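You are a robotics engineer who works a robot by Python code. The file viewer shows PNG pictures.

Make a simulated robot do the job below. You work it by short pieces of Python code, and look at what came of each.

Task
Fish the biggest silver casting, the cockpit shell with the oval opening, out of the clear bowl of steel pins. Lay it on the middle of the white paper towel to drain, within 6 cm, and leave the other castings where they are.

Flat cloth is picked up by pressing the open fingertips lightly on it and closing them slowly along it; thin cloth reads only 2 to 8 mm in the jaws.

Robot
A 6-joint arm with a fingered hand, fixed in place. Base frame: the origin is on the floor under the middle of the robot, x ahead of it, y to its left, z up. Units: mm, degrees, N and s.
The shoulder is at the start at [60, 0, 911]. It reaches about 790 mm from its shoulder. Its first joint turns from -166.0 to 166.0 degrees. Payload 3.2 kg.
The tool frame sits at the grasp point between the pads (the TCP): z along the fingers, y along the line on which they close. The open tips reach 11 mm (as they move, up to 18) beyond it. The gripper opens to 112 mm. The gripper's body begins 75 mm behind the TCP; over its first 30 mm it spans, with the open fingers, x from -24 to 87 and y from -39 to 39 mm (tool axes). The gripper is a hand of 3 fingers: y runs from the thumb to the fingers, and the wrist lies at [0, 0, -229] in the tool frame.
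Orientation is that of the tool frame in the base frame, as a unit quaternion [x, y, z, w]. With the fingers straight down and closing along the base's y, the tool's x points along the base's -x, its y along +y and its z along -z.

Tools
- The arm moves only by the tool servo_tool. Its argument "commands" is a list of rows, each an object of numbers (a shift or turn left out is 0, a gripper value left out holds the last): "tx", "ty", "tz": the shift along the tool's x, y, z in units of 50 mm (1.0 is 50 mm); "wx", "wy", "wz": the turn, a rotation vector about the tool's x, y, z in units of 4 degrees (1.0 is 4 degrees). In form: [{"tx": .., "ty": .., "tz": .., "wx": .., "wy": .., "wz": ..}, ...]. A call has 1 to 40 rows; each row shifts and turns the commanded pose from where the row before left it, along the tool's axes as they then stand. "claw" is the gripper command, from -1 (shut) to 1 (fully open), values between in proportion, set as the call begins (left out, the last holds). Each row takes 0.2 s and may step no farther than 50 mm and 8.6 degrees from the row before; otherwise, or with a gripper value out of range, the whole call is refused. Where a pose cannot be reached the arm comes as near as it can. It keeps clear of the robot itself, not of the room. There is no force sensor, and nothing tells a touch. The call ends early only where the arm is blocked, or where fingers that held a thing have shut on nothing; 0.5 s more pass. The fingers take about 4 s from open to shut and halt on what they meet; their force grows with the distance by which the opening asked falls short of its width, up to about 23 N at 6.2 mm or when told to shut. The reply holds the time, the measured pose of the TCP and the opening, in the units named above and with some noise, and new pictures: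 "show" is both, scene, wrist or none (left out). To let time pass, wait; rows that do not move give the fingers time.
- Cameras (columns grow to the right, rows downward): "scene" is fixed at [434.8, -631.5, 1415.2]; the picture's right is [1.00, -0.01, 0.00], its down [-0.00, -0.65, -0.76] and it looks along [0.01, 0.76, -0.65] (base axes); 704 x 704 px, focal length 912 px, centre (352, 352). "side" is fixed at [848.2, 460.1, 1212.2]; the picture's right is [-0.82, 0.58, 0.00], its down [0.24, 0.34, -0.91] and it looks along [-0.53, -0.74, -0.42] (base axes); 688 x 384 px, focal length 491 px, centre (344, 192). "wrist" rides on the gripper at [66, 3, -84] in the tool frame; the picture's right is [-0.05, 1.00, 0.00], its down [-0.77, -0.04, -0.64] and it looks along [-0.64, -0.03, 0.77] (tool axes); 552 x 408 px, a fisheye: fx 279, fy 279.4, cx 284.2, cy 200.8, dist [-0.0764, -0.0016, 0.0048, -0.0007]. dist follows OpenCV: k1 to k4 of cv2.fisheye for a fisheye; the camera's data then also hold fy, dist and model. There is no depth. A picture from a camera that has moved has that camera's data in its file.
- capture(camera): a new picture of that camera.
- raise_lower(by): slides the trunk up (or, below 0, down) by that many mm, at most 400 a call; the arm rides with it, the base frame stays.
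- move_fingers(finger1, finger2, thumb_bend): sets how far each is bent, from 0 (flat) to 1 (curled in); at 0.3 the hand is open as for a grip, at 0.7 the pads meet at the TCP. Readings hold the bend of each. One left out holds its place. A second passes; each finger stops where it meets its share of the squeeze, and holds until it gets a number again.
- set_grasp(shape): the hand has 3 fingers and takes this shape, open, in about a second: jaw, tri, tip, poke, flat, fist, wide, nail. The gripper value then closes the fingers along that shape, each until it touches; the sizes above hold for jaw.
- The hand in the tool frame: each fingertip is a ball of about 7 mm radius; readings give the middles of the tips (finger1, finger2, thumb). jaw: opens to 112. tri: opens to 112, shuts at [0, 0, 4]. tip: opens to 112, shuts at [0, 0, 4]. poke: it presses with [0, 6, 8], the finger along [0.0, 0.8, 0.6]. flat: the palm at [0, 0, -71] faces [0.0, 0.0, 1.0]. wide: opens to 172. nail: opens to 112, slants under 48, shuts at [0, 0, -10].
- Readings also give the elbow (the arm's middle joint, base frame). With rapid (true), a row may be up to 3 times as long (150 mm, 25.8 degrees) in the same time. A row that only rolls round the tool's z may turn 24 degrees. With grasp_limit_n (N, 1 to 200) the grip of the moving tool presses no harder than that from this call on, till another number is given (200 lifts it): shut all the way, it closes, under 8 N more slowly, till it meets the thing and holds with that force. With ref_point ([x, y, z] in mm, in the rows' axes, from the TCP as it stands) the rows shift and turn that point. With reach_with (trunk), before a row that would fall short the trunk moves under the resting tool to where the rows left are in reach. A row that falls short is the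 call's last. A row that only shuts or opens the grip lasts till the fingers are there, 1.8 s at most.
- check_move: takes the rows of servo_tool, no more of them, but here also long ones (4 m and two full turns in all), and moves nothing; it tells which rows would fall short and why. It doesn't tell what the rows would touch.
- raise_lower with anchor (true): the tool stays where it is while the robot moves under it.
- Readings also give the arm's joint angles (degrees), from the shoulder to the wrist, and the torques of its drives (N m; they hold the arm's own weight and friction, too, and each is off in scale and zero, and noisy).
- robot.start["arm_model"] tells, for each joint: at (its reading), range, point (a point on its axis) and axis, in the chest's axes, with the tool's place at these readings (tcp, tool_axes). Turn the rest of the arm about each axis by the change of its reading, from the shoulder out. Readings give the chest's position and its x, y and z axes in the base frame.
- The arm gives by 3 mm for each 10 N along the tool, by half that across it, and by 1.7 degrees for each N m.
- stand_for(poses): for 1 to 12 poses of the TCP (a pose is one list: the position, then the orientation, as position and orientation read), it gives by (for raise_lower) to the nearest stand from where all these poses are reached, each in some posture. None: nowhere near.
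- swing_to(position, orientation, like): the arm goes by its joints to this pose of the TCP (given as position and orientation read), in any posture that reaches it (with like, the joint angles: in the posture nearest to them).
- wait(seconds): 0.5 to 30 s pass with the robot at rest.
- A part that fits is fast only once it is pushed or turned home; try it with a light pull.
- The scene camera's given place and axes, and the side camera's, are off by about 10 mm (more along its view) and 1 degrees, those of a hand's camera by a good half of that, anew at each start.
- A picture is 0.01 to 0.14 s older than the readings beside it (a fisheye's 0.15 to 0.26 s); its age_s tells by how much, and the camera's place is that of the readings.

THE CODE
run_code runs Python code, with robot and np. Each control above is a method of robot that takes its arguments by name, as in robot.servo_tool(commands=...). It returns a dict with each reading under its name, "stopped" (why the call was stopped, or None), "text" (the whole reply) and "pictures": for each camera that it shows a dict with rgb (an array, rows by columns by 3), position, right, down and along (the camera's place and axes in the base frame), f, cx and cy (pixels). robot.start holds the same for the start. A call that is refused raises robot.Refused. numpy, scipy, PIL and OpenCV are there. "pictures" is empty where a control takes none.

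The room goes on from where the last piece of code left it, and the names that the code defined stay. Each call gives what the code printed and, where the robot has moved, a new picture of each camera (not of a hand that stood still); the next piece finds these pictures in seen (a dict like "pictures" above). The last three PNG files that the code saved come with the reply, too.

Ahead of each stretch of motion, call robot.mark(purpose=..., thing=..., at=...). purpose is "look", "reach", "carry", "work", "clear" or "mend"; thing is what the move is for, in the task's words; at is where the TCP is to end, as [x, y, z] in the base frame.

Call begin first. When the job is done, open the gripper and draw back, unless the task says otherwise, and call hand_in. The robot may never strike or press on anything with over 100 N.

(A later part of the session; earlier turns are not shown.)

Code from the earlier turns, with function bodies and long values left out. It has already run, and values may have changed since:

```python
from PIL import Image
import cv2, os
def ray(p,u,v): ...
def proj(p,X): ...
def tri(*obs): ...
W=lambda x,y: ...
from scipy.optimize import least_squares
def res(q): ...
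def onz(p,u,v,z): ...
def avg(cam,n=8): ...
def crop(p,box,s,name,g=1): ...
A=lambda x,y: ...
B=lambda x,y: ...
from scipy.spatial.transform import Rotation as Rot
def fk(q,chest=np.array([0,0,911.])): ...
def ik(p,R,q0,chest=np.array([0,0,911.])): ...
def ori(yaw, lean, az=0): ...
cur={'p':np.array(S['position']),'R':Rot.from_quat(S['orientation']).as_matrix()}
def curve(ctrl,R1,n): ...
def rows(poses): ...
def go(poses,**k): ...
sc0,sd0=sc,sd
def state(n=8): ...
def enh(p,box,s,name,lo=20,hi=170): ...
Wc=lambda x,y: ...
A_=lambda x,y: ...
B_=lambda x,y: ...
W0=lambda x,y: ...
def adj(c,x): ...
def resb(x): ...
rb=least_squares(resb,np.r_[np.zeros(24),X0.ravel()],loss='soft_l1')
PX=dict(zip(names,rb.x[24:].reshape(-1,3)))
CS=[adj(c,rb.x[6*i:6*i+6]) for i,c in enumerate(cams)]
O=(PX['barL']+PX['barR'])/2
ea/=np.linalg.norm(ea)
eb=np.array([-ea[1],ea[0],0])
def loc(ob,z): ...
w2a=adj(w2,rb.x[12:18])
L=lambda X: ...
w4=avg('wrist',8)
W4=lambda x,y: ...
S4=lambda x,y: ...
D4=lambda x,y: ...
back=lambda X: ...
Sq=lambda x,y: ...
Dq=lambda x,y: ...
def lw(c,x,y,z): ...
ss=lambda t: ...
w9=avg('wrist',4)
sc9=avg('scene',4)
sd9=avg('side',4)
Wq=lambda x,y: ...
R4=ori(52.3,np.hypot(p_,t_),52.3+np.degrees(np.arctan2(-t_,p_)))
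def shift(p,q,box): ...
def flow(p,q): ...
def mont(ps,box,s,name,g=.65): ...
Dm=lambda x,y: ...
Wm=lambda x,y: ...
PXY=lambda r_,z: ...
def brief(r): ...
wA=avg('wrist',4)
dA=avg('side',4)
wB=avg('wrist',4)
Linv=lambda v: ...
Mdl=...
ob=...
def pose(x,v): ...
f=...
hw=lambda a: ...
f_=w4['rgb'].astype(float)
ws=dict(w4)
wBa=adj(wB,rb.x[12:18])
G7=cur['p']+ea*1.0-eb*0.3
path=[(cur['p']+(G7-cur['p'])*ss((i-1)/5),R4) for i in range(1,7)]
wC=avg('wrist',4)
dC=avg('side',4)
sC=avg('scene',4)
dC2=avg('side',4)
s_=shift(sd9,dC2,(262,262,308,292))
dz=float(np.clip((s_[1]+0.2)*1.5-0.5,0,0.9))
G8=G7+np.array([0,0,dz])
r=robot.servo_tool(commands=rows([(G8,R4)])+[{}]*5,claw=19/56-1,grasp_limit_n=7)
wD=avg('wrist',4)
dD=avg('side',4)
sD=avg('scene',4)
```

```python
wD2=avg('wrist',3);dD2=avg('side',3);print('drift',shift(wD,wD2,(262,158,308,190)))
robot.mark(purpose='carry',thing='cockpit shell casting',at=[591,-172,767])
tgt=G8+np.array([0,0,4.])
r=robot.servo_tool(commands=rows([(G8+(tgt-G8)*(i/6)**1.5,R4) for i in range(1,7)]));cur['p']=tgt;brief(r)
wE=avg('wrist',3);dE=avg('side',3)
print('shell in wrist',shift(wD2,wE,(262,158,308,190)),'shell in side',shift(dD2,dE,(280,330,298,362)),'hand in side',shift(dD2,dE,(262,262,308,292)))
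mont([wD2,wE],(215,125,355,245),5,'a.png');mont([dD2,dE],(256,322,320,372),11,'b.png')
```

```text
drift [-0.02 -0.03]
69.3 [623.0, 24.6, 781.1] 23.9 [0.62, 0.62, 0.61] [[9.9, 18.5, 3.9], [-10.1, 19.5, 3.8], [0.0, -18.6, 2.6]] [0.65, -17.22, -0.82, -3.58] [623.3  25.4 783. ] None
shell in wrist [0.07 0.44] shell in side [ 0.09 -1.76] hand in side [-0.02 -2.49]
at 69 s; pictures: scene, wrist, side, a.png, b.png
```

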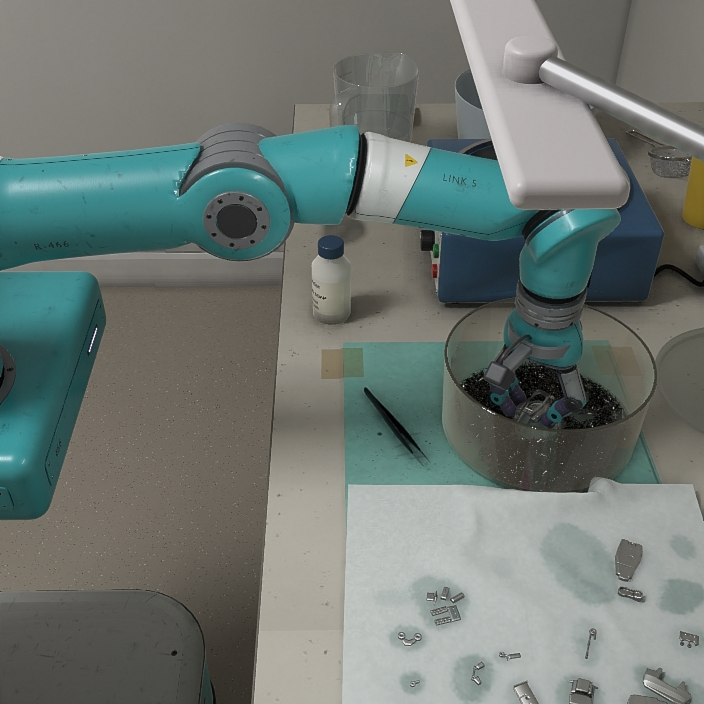

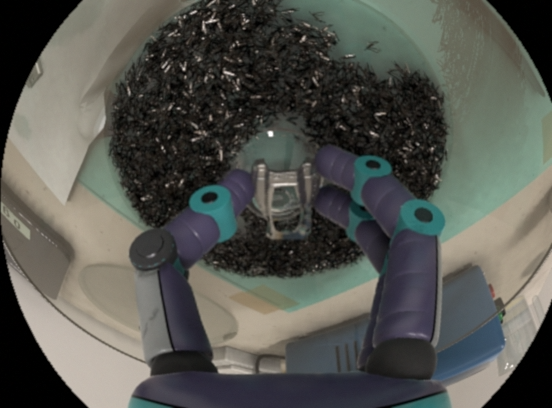

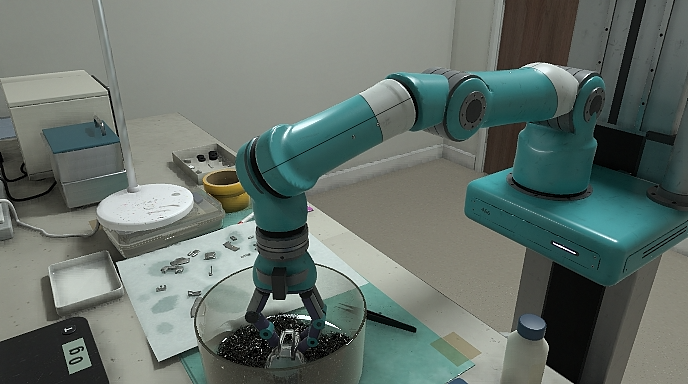

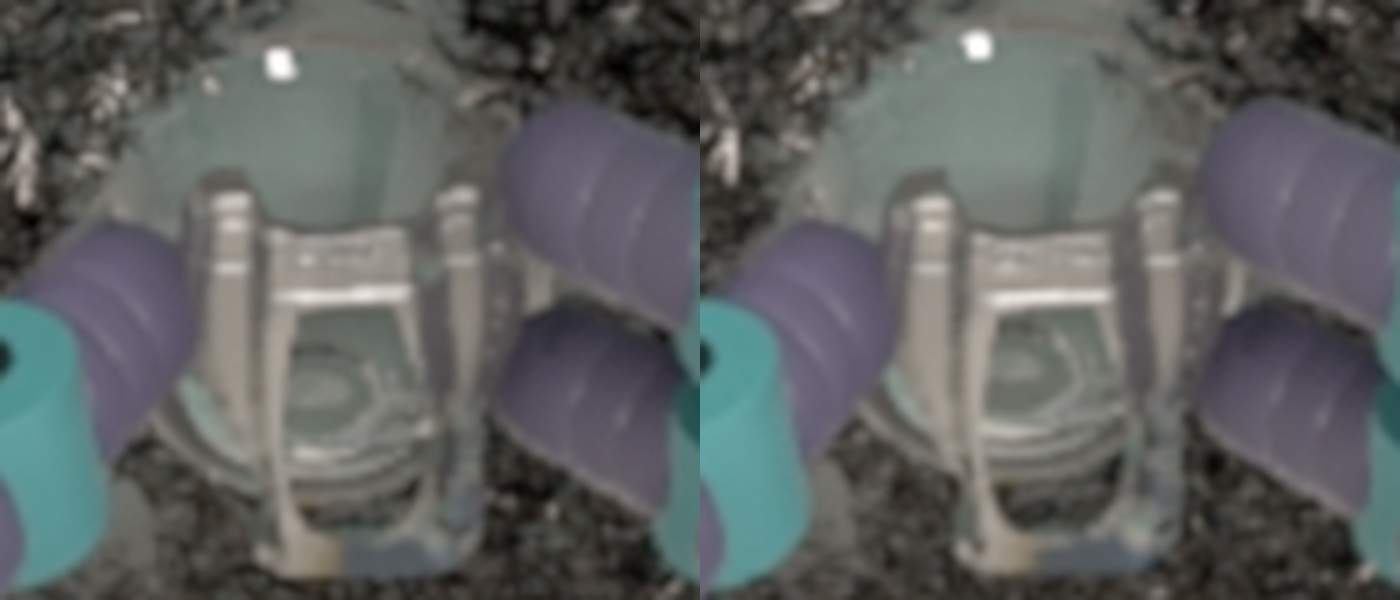

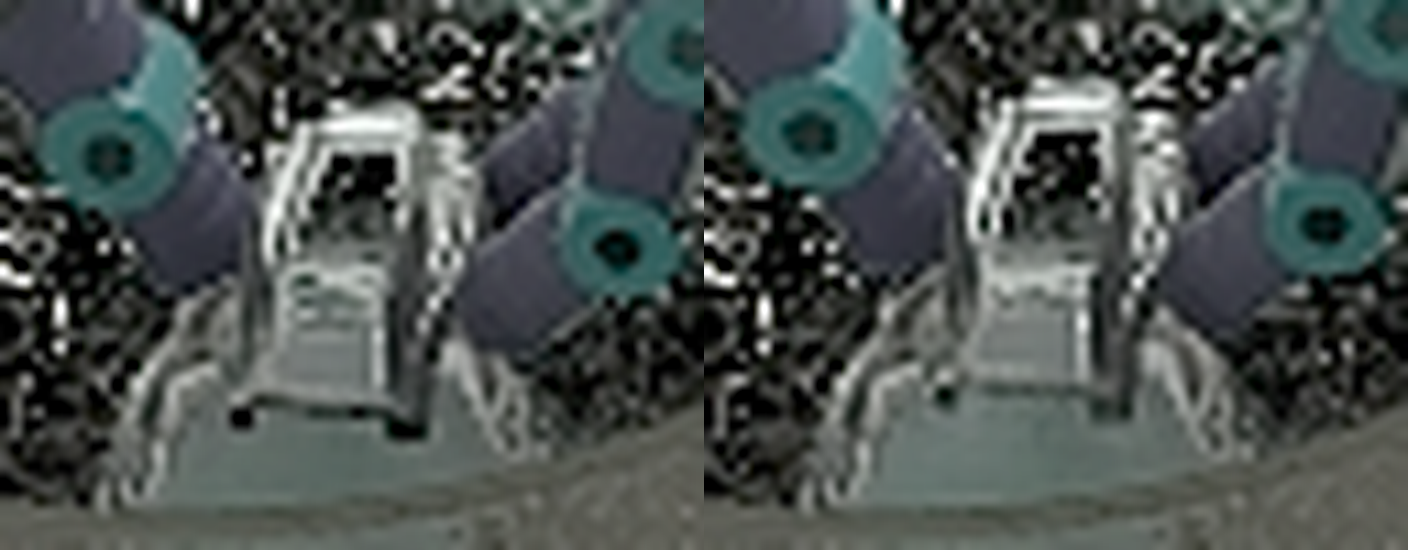

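```python
R5=Rot.from_euler('z',-18,degrees=True).as_matrix()@R4
PP=np.array([590,-176,790.])
path=curve([(616,24,915),(592,-40,900),(588,-178,915),PP],R5,24)
q=r['joint angles'];ok=True
for p,R in path:
    q,e=ik(p,R,q,np.array([.5,.7,1000]));rad=np.hypot(p[0]-632.5,p[1]-32.4)
    print(p.round(),round(rad),round(q[3]),round(e,1),fk(q,np.array([.5,.7,1000]))[2][5].round())
    if abs(rad-99)<38 and p[2]<860: ok=False
c=robot.check_move(commands=rows(path));print(ok,c['text'])
if ok and 'every row is in reach' in c['text']:
    robot.mark(purpose='carry',thing='cockpit shell casting',at=[590,-176,767])
    r=go(path)
    wF=avg('wrist',4);dF=avg('side',4);sF=avg('scene',4)
    crop(wF,(60,0,500,330),2.6,'a.png');crop(sF,(400,480,704,704),3.6,'b.png');crop(dF,(140,200,340,330),5.5,'c.png')
```

```text
[623.  25. 785.] 12 27 0.0 [ 618.   15. 1014.]
[622.  25. 790.] 13 27 0.0 [ 617.   15. 1019.]
[622.  25. 798.] 13 28 0.0 [ 617.   15. 1026.]
[621.  24. 808.] 14 28 0.0 [ 616.   14. 1037.]
[620.  22. 821.] 16 29 0.0 [ 614.   12. 1050.]
[618.  19. 836.] 20 30 0.0 [ 613.    9. 1064.]
[616.  13. 851.] 25 31 0.0 [ 610.    4. 1079.]
[613.   4. 866.] 35 32 0.0 [ 607.   -6. 1094.]
[609. -10. 879.] 49 33 0.0 [ 603.  -19. 1107.]
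[605. -28. 888.] 66 35 0.0 [ 599.  -37. 1116.]
[601. -47. 892.] 86 36 0.0 [ 595.  -57. 1121.]
[598. -68. 893.] 106 37 0.0 [ 591.  -77. 1122.]
[595. -89. 891.] 127 37 0.0 [ 588.  -98. 1120.]
[ 593. -109.  886.] 147 36 0.0 [ 586. -118. 1115.]
[ 592. -127.  878.] 165 35 0.0 [ 584. -136. 1107.]
[ 591. -143.  868.] 181 34 0.0 [ 583. -152. 1096.]
[ 590. -156.  855.] 193 33 0.0 [ 582. -165. 1083.]
[ 590. -165.  841.] 202 32 0.0 [ 582. -174. 1069.]
[ 590. -171.  827.] 208 32 0.0 [ 582. -179. 1056.]
[ 590. -174.  815.] 211 32 0.0 [ 582. -182. 1043.]
[ 590. -175.  804.] 212 32 0.0 [ 582. -183. 1033.]
[ 590. -176.  797.] 213 33 0.0 [ 582. -184. 1025.]
[ 590. -176.  792.] 213 33 0.0 [ 582. -184. 1020.]
[ 590. -176.  790.] 213 33 0.0 [ 582. -184. 1018.]
True every row is in reach
fingertips at the last pose, as now bent (base frame): [[571.0, -166.0, 784.0], [587.0, -154.0, 786.0], [601.0, -191.0, 786.0]]
clock: 77.3
position: [589.7, -176.3, 789.4]
orientation: [-0.297, 0.955, 0.014, 0.025]
width: 23.8
shape: jaw
bend: [0.63, 0.63, 0.62]
fingertips: [[10.4, 17.0, 3.6], [-10.0, 17.9, 4.2], [0.6, -20.4, 3.4]]
joint angles: [19.6, 72.5, 0.0, 33.6, -151.8, -86.4, 60.3]
joint torques: [0.81, -16.64, -0.78, -3.73, 0.04, -0.08, 0.01]
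elbow: [333.7, -97.1, 1056.7]
joints allow a turn about the tool's z of: [110.0, -230.0]
trunk travel left (down, up): [-483.0, 107.0]
chest position: [0.5, 0.6, 999.9]
chest axes: [[1.0, 0.0, 0.0], [0.0, 1.0, 0.0], [0.0, 0.0, 1.0]]
at 77 s; pictures: scene, wrist, side, a.png, b.png, c.png
```

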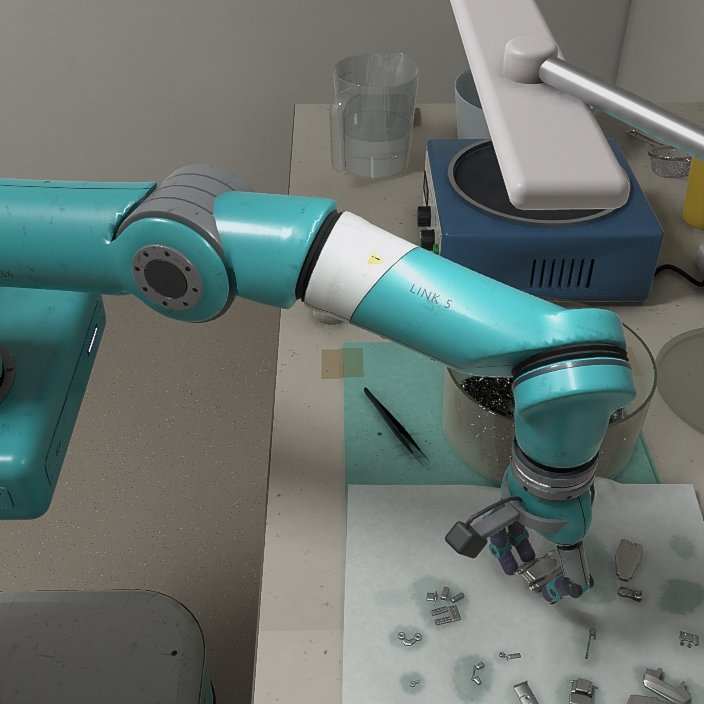

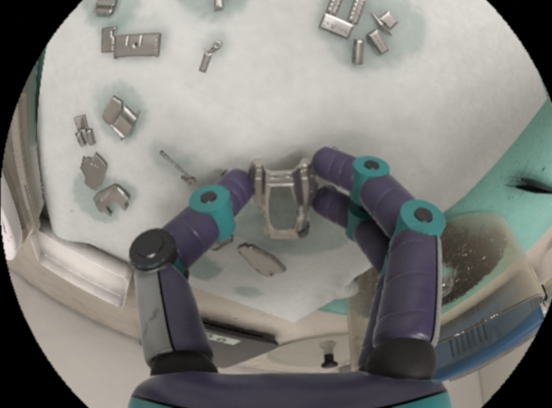

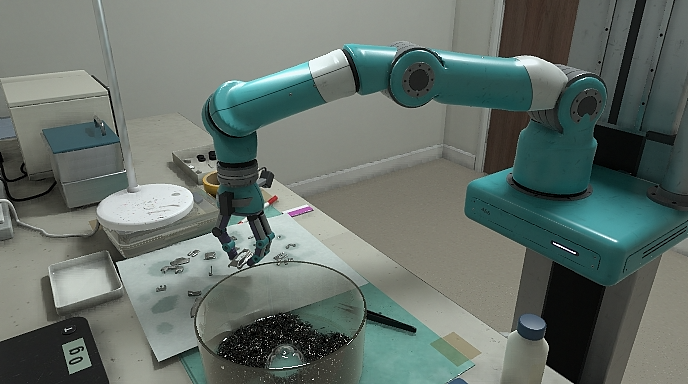

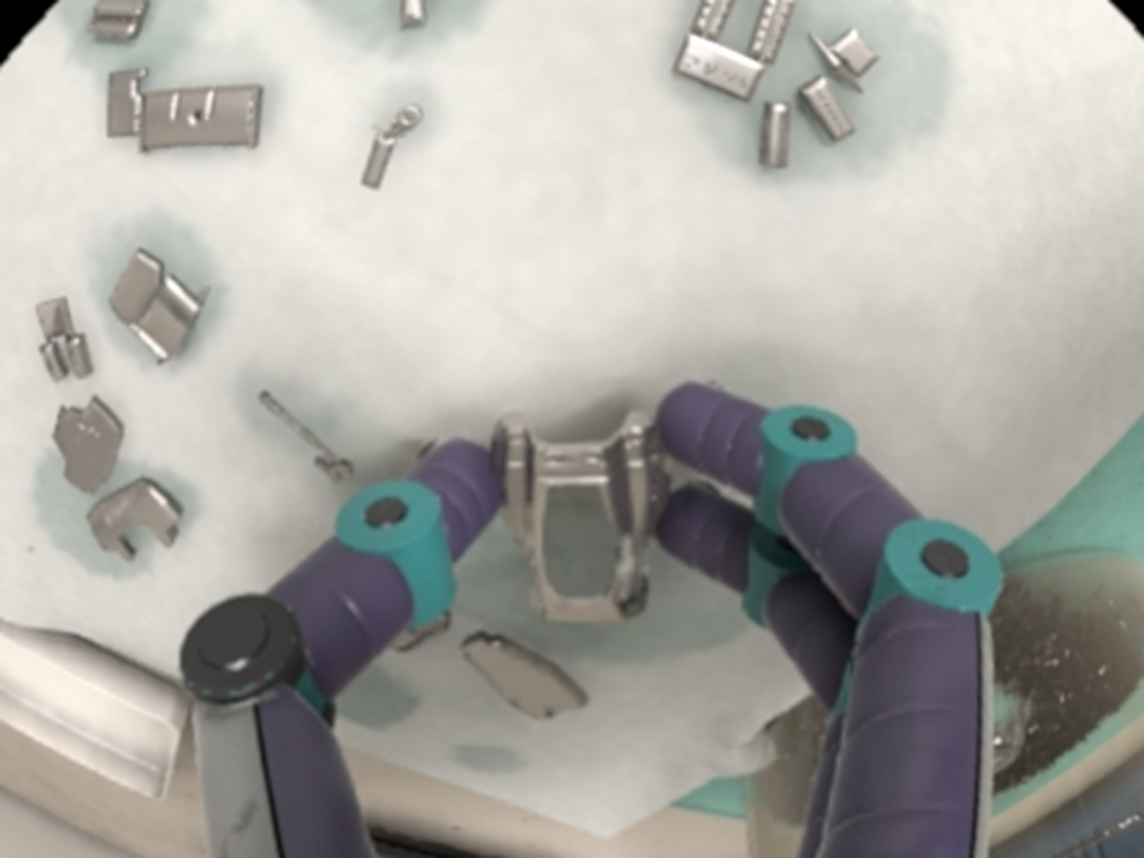

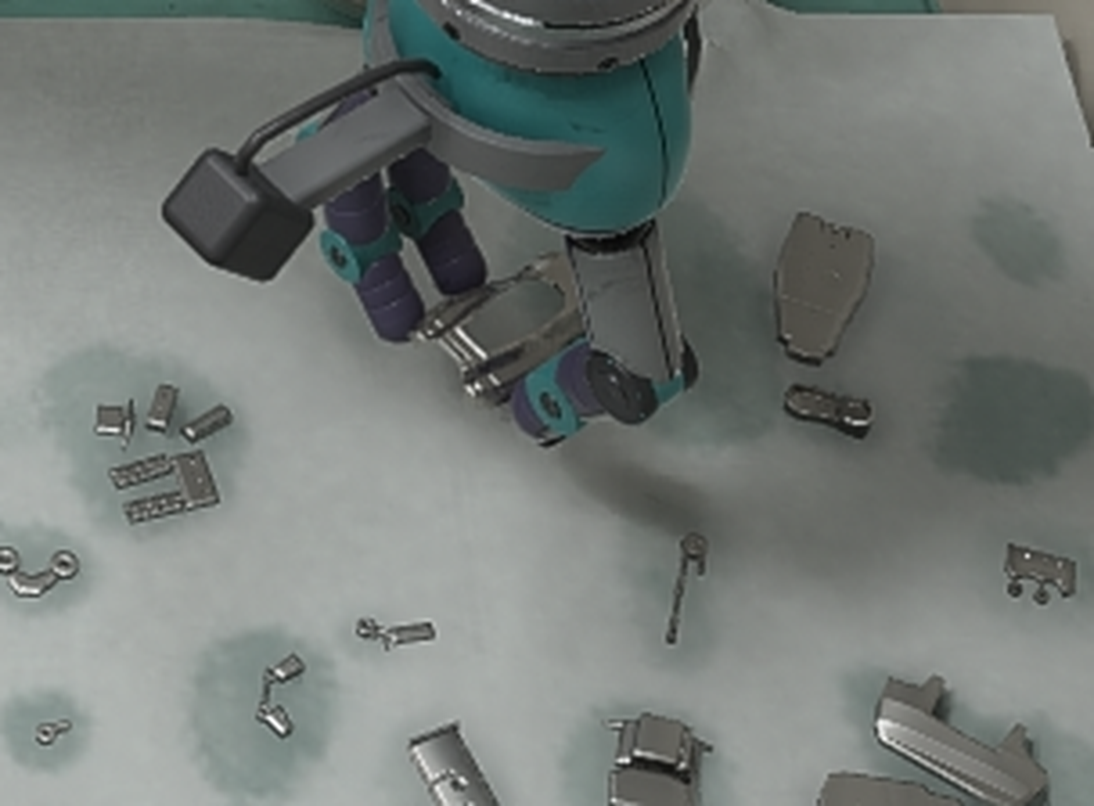

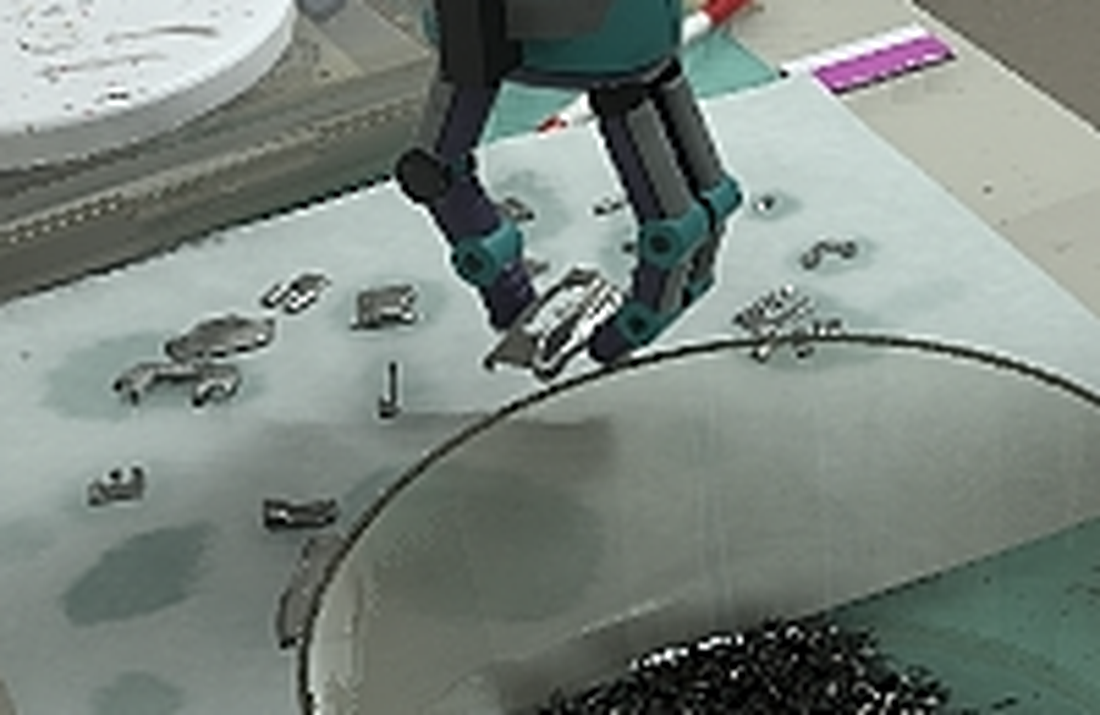

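```python
wFa=adj(wF,rb.x[12:18])
Wf=lambda x,y:(wFa,60+x/2.6,y/2.6);Sf=lambda x,y:(CS[0],400+x/3.6,480+y/3.6);Df=lambda x,y:(CS[1],140+x/5.5,200+y/5.5)
print('rod ring',tri(Wf(341,469),Sf(694,546),Df(388,412)))
print('rod end',tri(Wf(265,398),Sf(671,638),Df(393,365)))
print('small ring',tri(Wf(410,116),Sf(366,629)),'end',tri(Wf(371,185),Sf(433,631)))
print('cyl',tri(Wf(775,135),Sf(207,423),Df(765,350)))
print('plate',tri(Wf(720,68),Sf(197,477),Df(752,323)))
print('f1 nail',tri(Wf(712,386),Sf(397,342)),'thumb nail',tri(Wf(425,445),Sf(548,441),Df(505,330)))
```

```text
rod ring (array([ 636.6, -209.4,  753.2]), [2.1, 1.8, 0.6])
rod end (array([ 626.5, -231.8,  753.6]), [1.6, 1.3, 0.5])
small ring (array([ 559.1, -228.9,  754.8]), [0.9, 0.9]) end (array([ 574. , -229.1,  753.6]), [1.2, 1.2])
cyl (array([ 529.8, -175.4,  753.8]), [1.2, 1.2, 0.4])
plate (array([ 525.9, -190.3,  754.5]), [1.2, 1.1, 0.6])
f1 nail (array([ 576.4, -155.5,  756.9]), [1.6, 1.6]) thumb nail (array([ 602.7, -198. ,  776.3]), [2.5, 2.5, 0.6])
at 77 s; pictures: none, as the robot has not moved
```

```python
PD=np.array([590,-177,766.4])
robot.mark(purpose='carry',thing='cockpit shell casting',at=PD.tolist())
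r=robot.servo_tool(commands=rows(curve([PD],R5,6)));cur['p']=PD;brief(r)
robot.mark(purpose='clear',thing='cockpit shell casting',at=[470,-150,875])
r=robot.servo_tool(commands=[{}],claw=38/56-1);brief(r)
wG=avg('wrist',3);dG=avg('side',3);sG=avg('scene',3)
crop(wG,(150,80,420,280),4,'a.png');crop(sG,(460,520,640,680),5,'b.png');crop(dG,(190,230,300,310),9,'c.png')
```

```text
79.0 [589.9, -175.6, 765.2] 24.3 [0.62, 0.62, 0.61] [[10.4, 18.4, 3.9], [-10.0, 17.9, 4.2], [-1.3, -18.8, 3.3]] [0.62, -17.09, -0.75, -3.3] [ 591.  -175.8  765. ] None
79.9 [589.8, -175.6, 765.5] 38.9 [0.56, 0.56, 0.56] [[10.1, 25.8, 3.9], [-9.9, 26.0, 4.1], [-0.2, -26.3, 3.4]] [0.67, -16.81, -0.78, -3.49] [ 590.9 -175.7  765. ] None
at 80 s; pictures: scene, wrist, side, a.png, b.png, c.png
```

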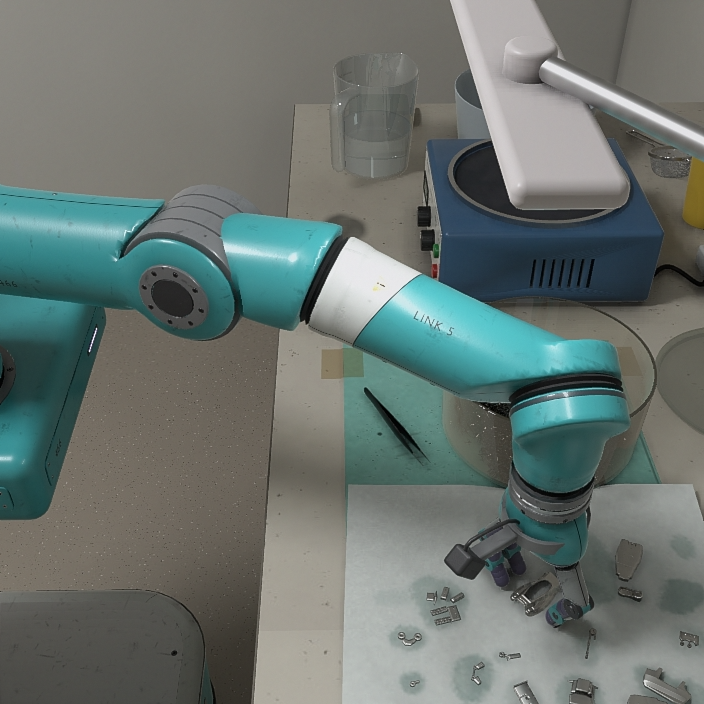

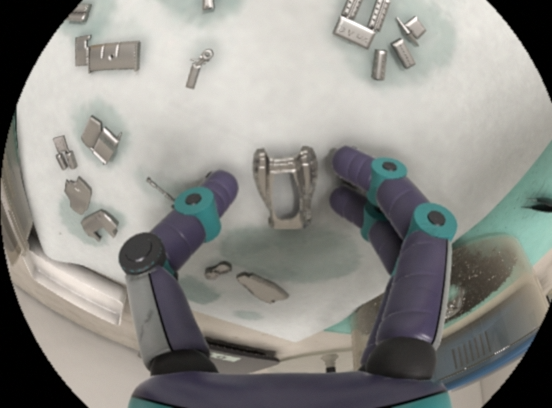

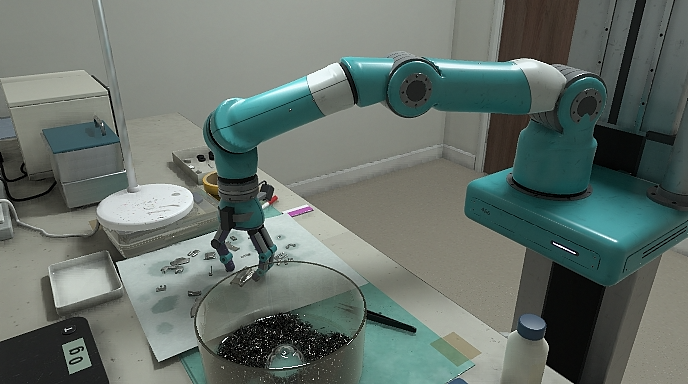

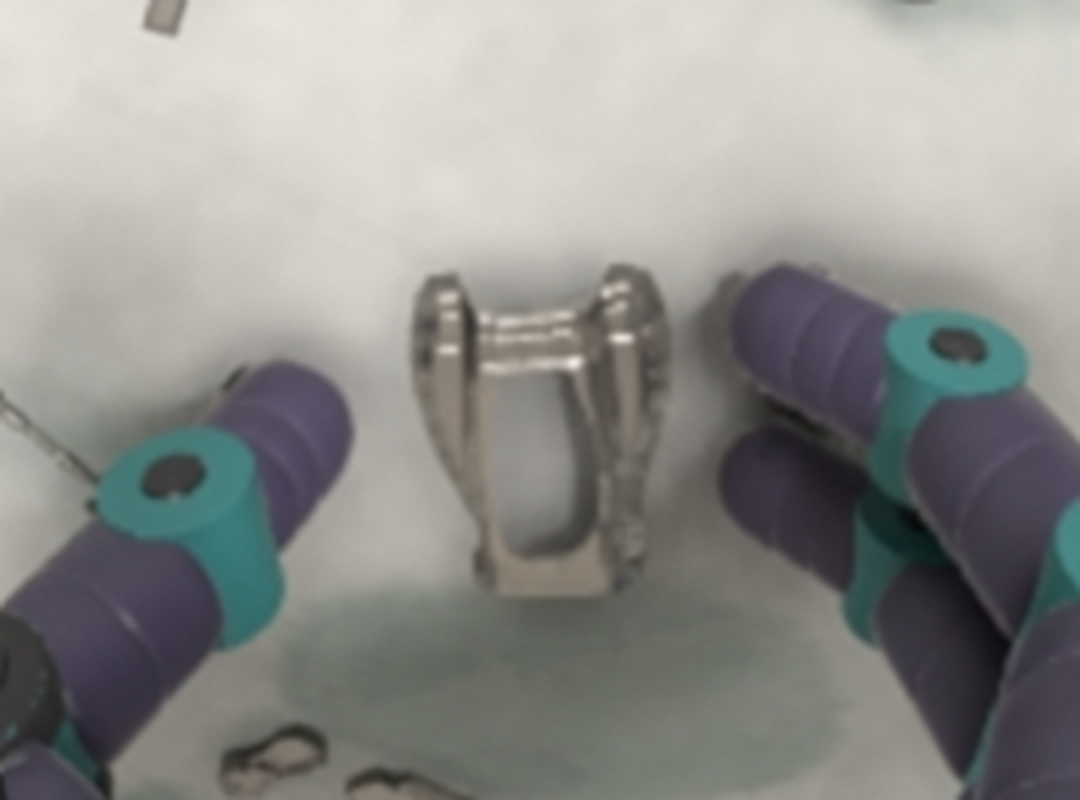

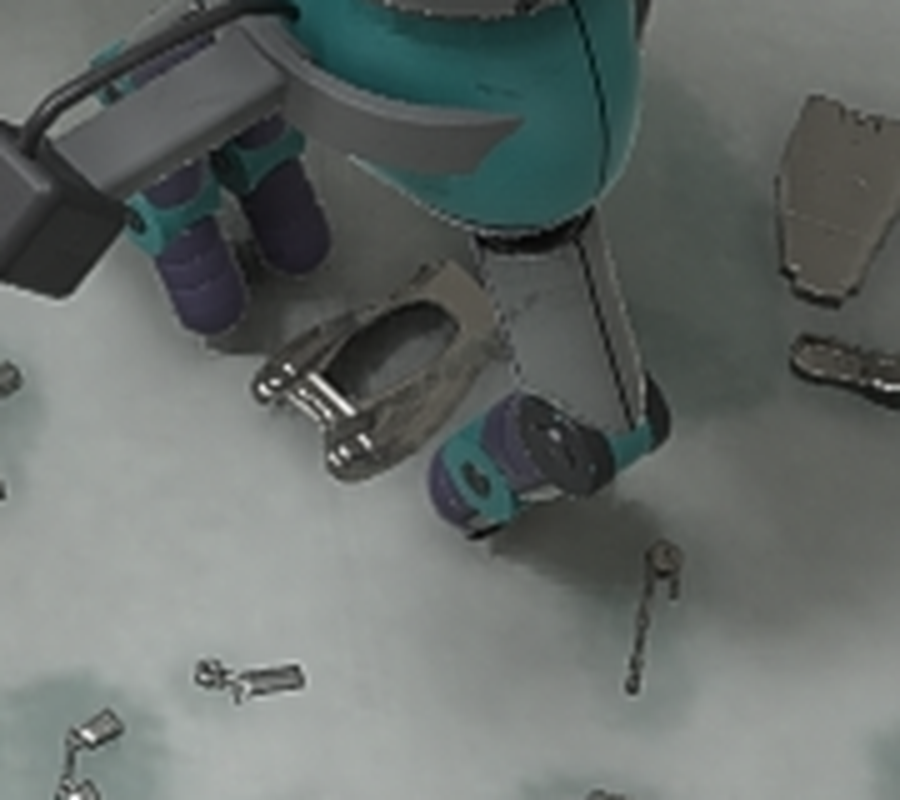

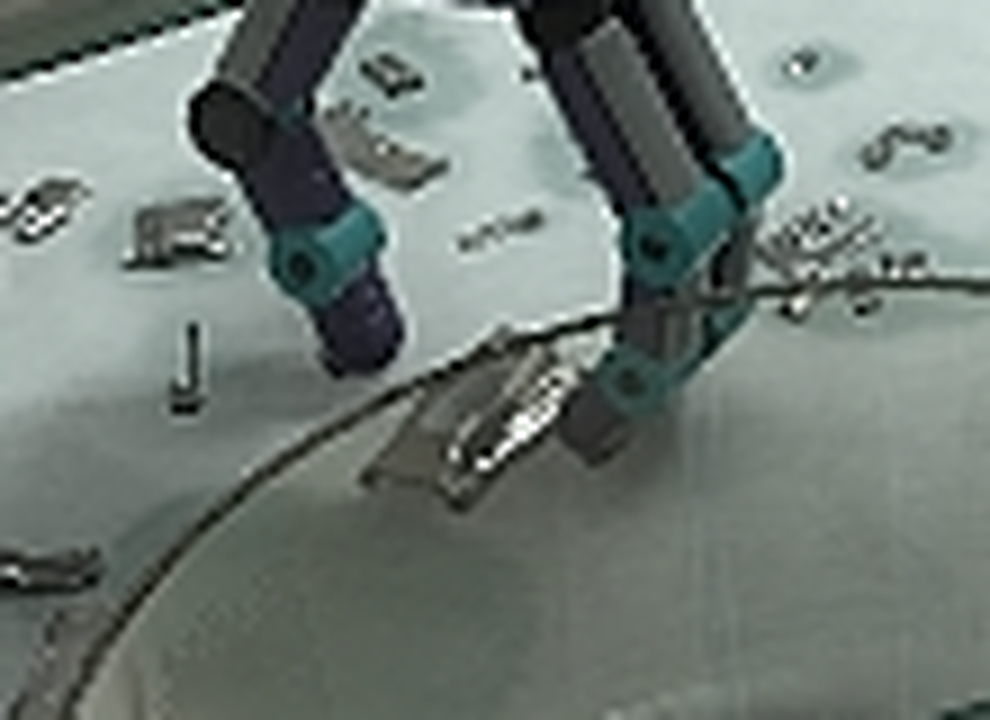

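```python
path=curve([(590,-177,865),(545,-170,875),(450,-150,875)],R5,11)
c=robot.check_move(commands=rows(path));print(c['text'])
if 'every row is in reach' in c['text']:
    robot.mark(purpose='clear',thing='cockpit shell casting',at=[450,-150,875])
    r=go(path,claw=0.7)
    sH=avg('scene',4);dH=avg('side',4)
    crop(sH,(330,470,704,704),3,'a.png');crop(dH,(80,160,400,384),3.5,'b.png')
    D1=np.abs(sH['rgb'].astype(int)-sc0['rgb']).max(2);D2=np.abs(dH['rgb'].astype(int)-sd0['rgb']).max(2)
    M=np.zeros((704,1392),np.uint8);M[:,:704]=np.clip(D1*4,0,255);M[:384,704:]=np.clip(D2*4,0,255);Image.fromarray(M).save('c.png')
    ctr=np.mean([PX[k] for k in('tc1','tc2','tc3','tc4')],0);X=onz(CS[0],537,594,759);print(ctr.round(),X.round(),np.linalg.norm((X-ctr)[:2]).round())
```

```text
every row is in reach
fingertips at the last pose, as now bent (base frame): [[427.0, -134.0, 870.0], [443.0, -122.0, 871.0], [465.0, -172.0, 870.0]]
clock: 82.5
position: [450.6, -150.1, 873.9]
orientation: [-0.296, 0.955, 0.012, 0.024]
width: 96.0
shape: jaw
bend: [0.36, 0.36, 0.36]
fingertips: [[9.7, 54.3, 5.2], [-10.3, 55.4, 4.5], [-0.5, -56.1, 4.5]]
joint angles: [22.7, 31.8, 0.0, 95.5, -160.1, -60.3, 46.9]
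joint torques: [0.5, -12.39, -0.78, -2.71, 0.05, -0.12, 0.04]
elbow: [230.4, -70.8, 1234.8]
joints allow a turn about the tool's z of: [120.0, -220.0]
trunk travel left (down, up): [-483.0, 107.0]
chest position: [0.5, 0.6, 1000.0]
chest axes: [[1.0, 0.0, 0.0], [0.0, 1.0, 0.0], [0.0, 0.0, 1.0]]
[ 597. -188.  757.] [ 597. -175.  759.] 13.0
at 83 s; pictures: scene, wrist, side, a.png, b.png, c.png
```

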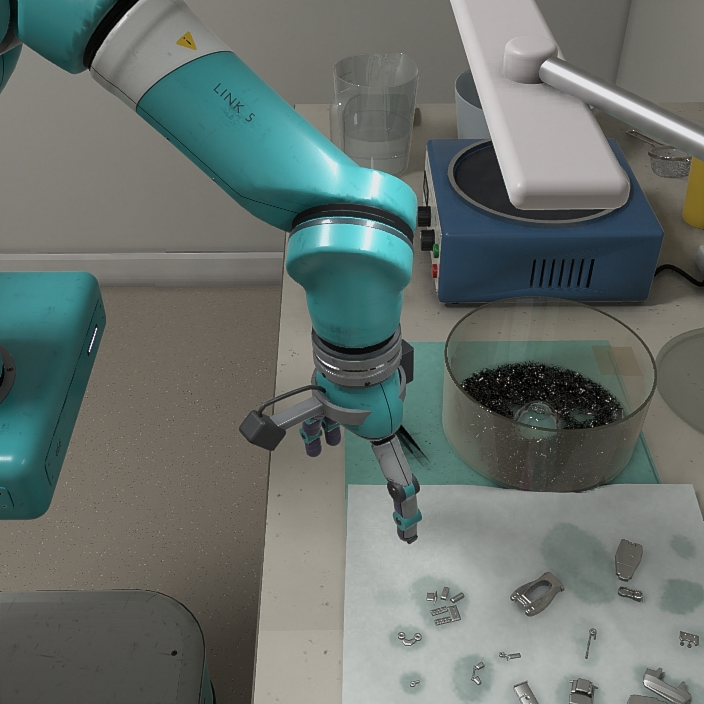

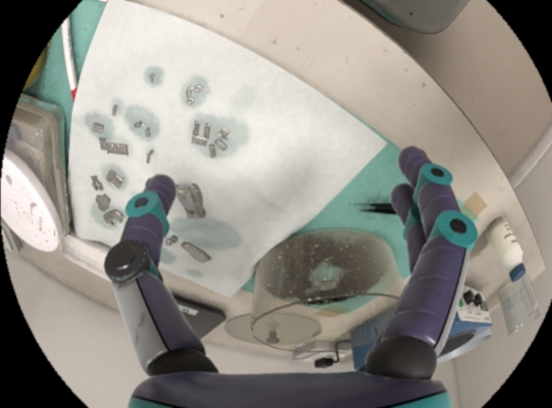

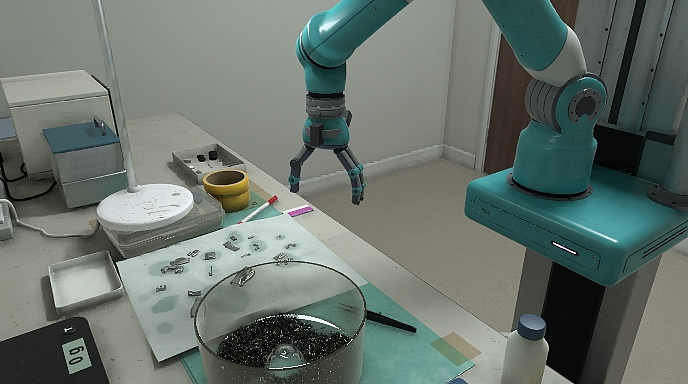

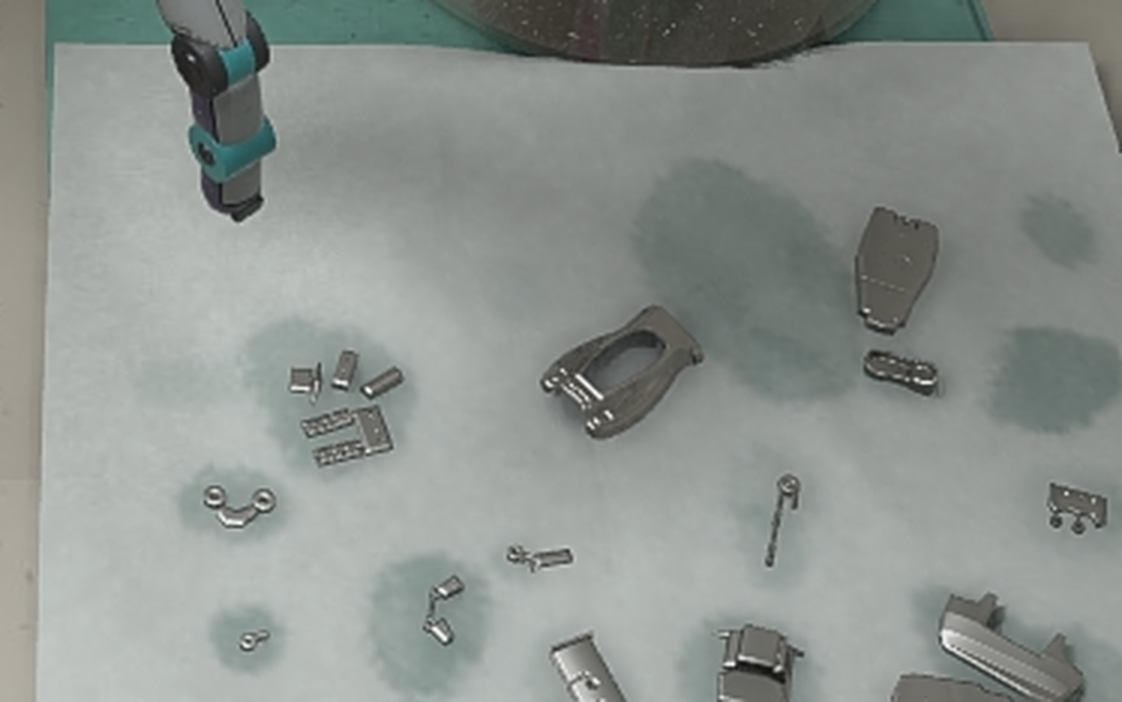

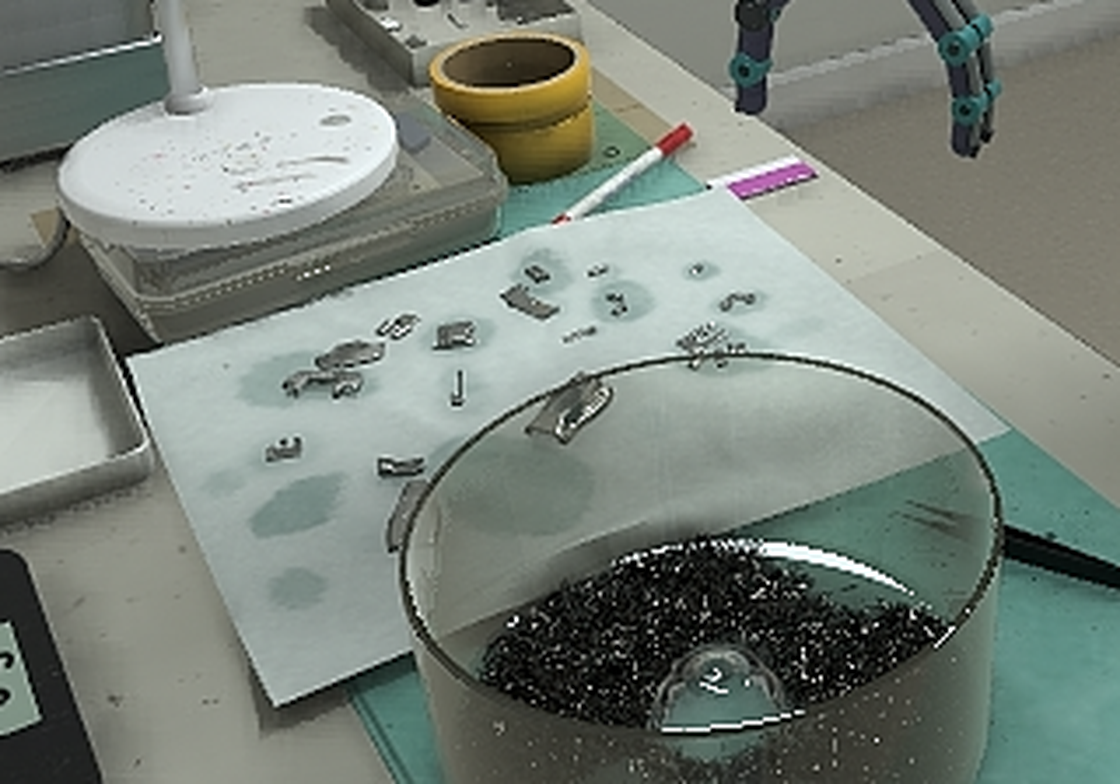

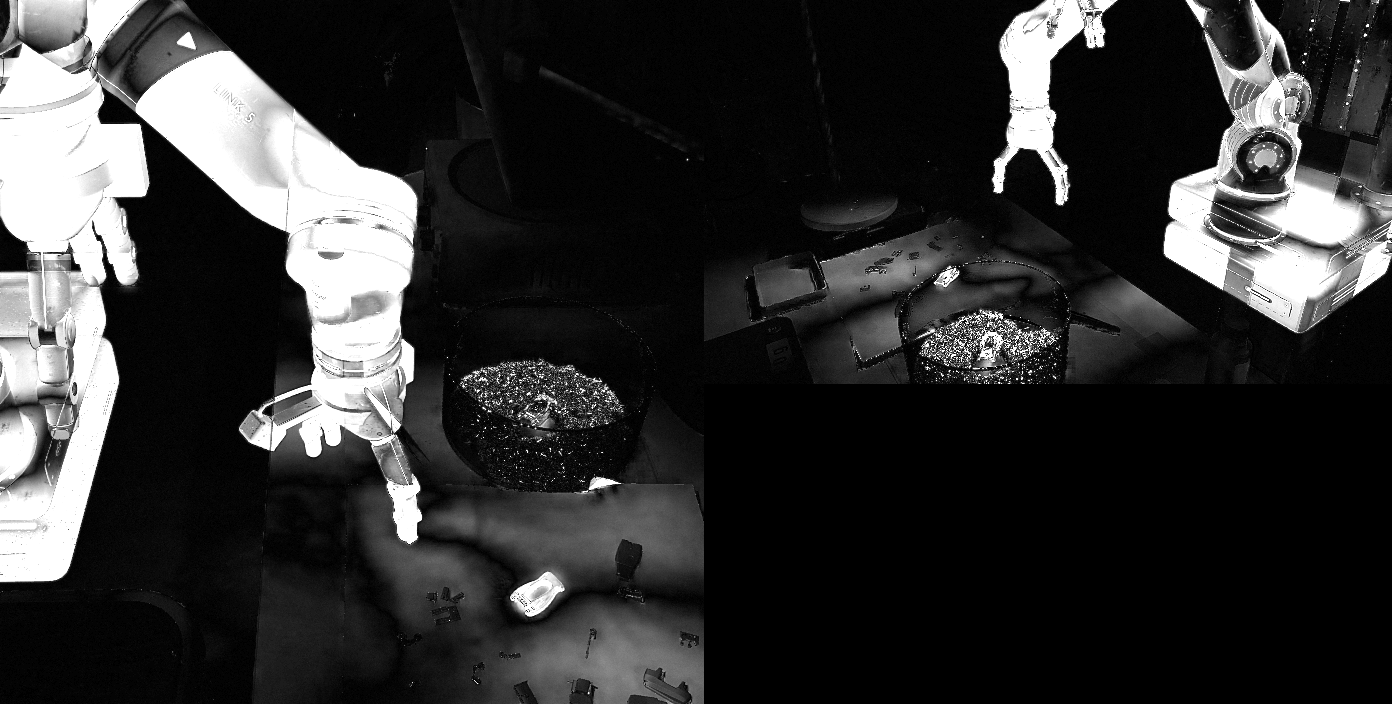

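Request:
hand_in()

```text
Handed in.
```

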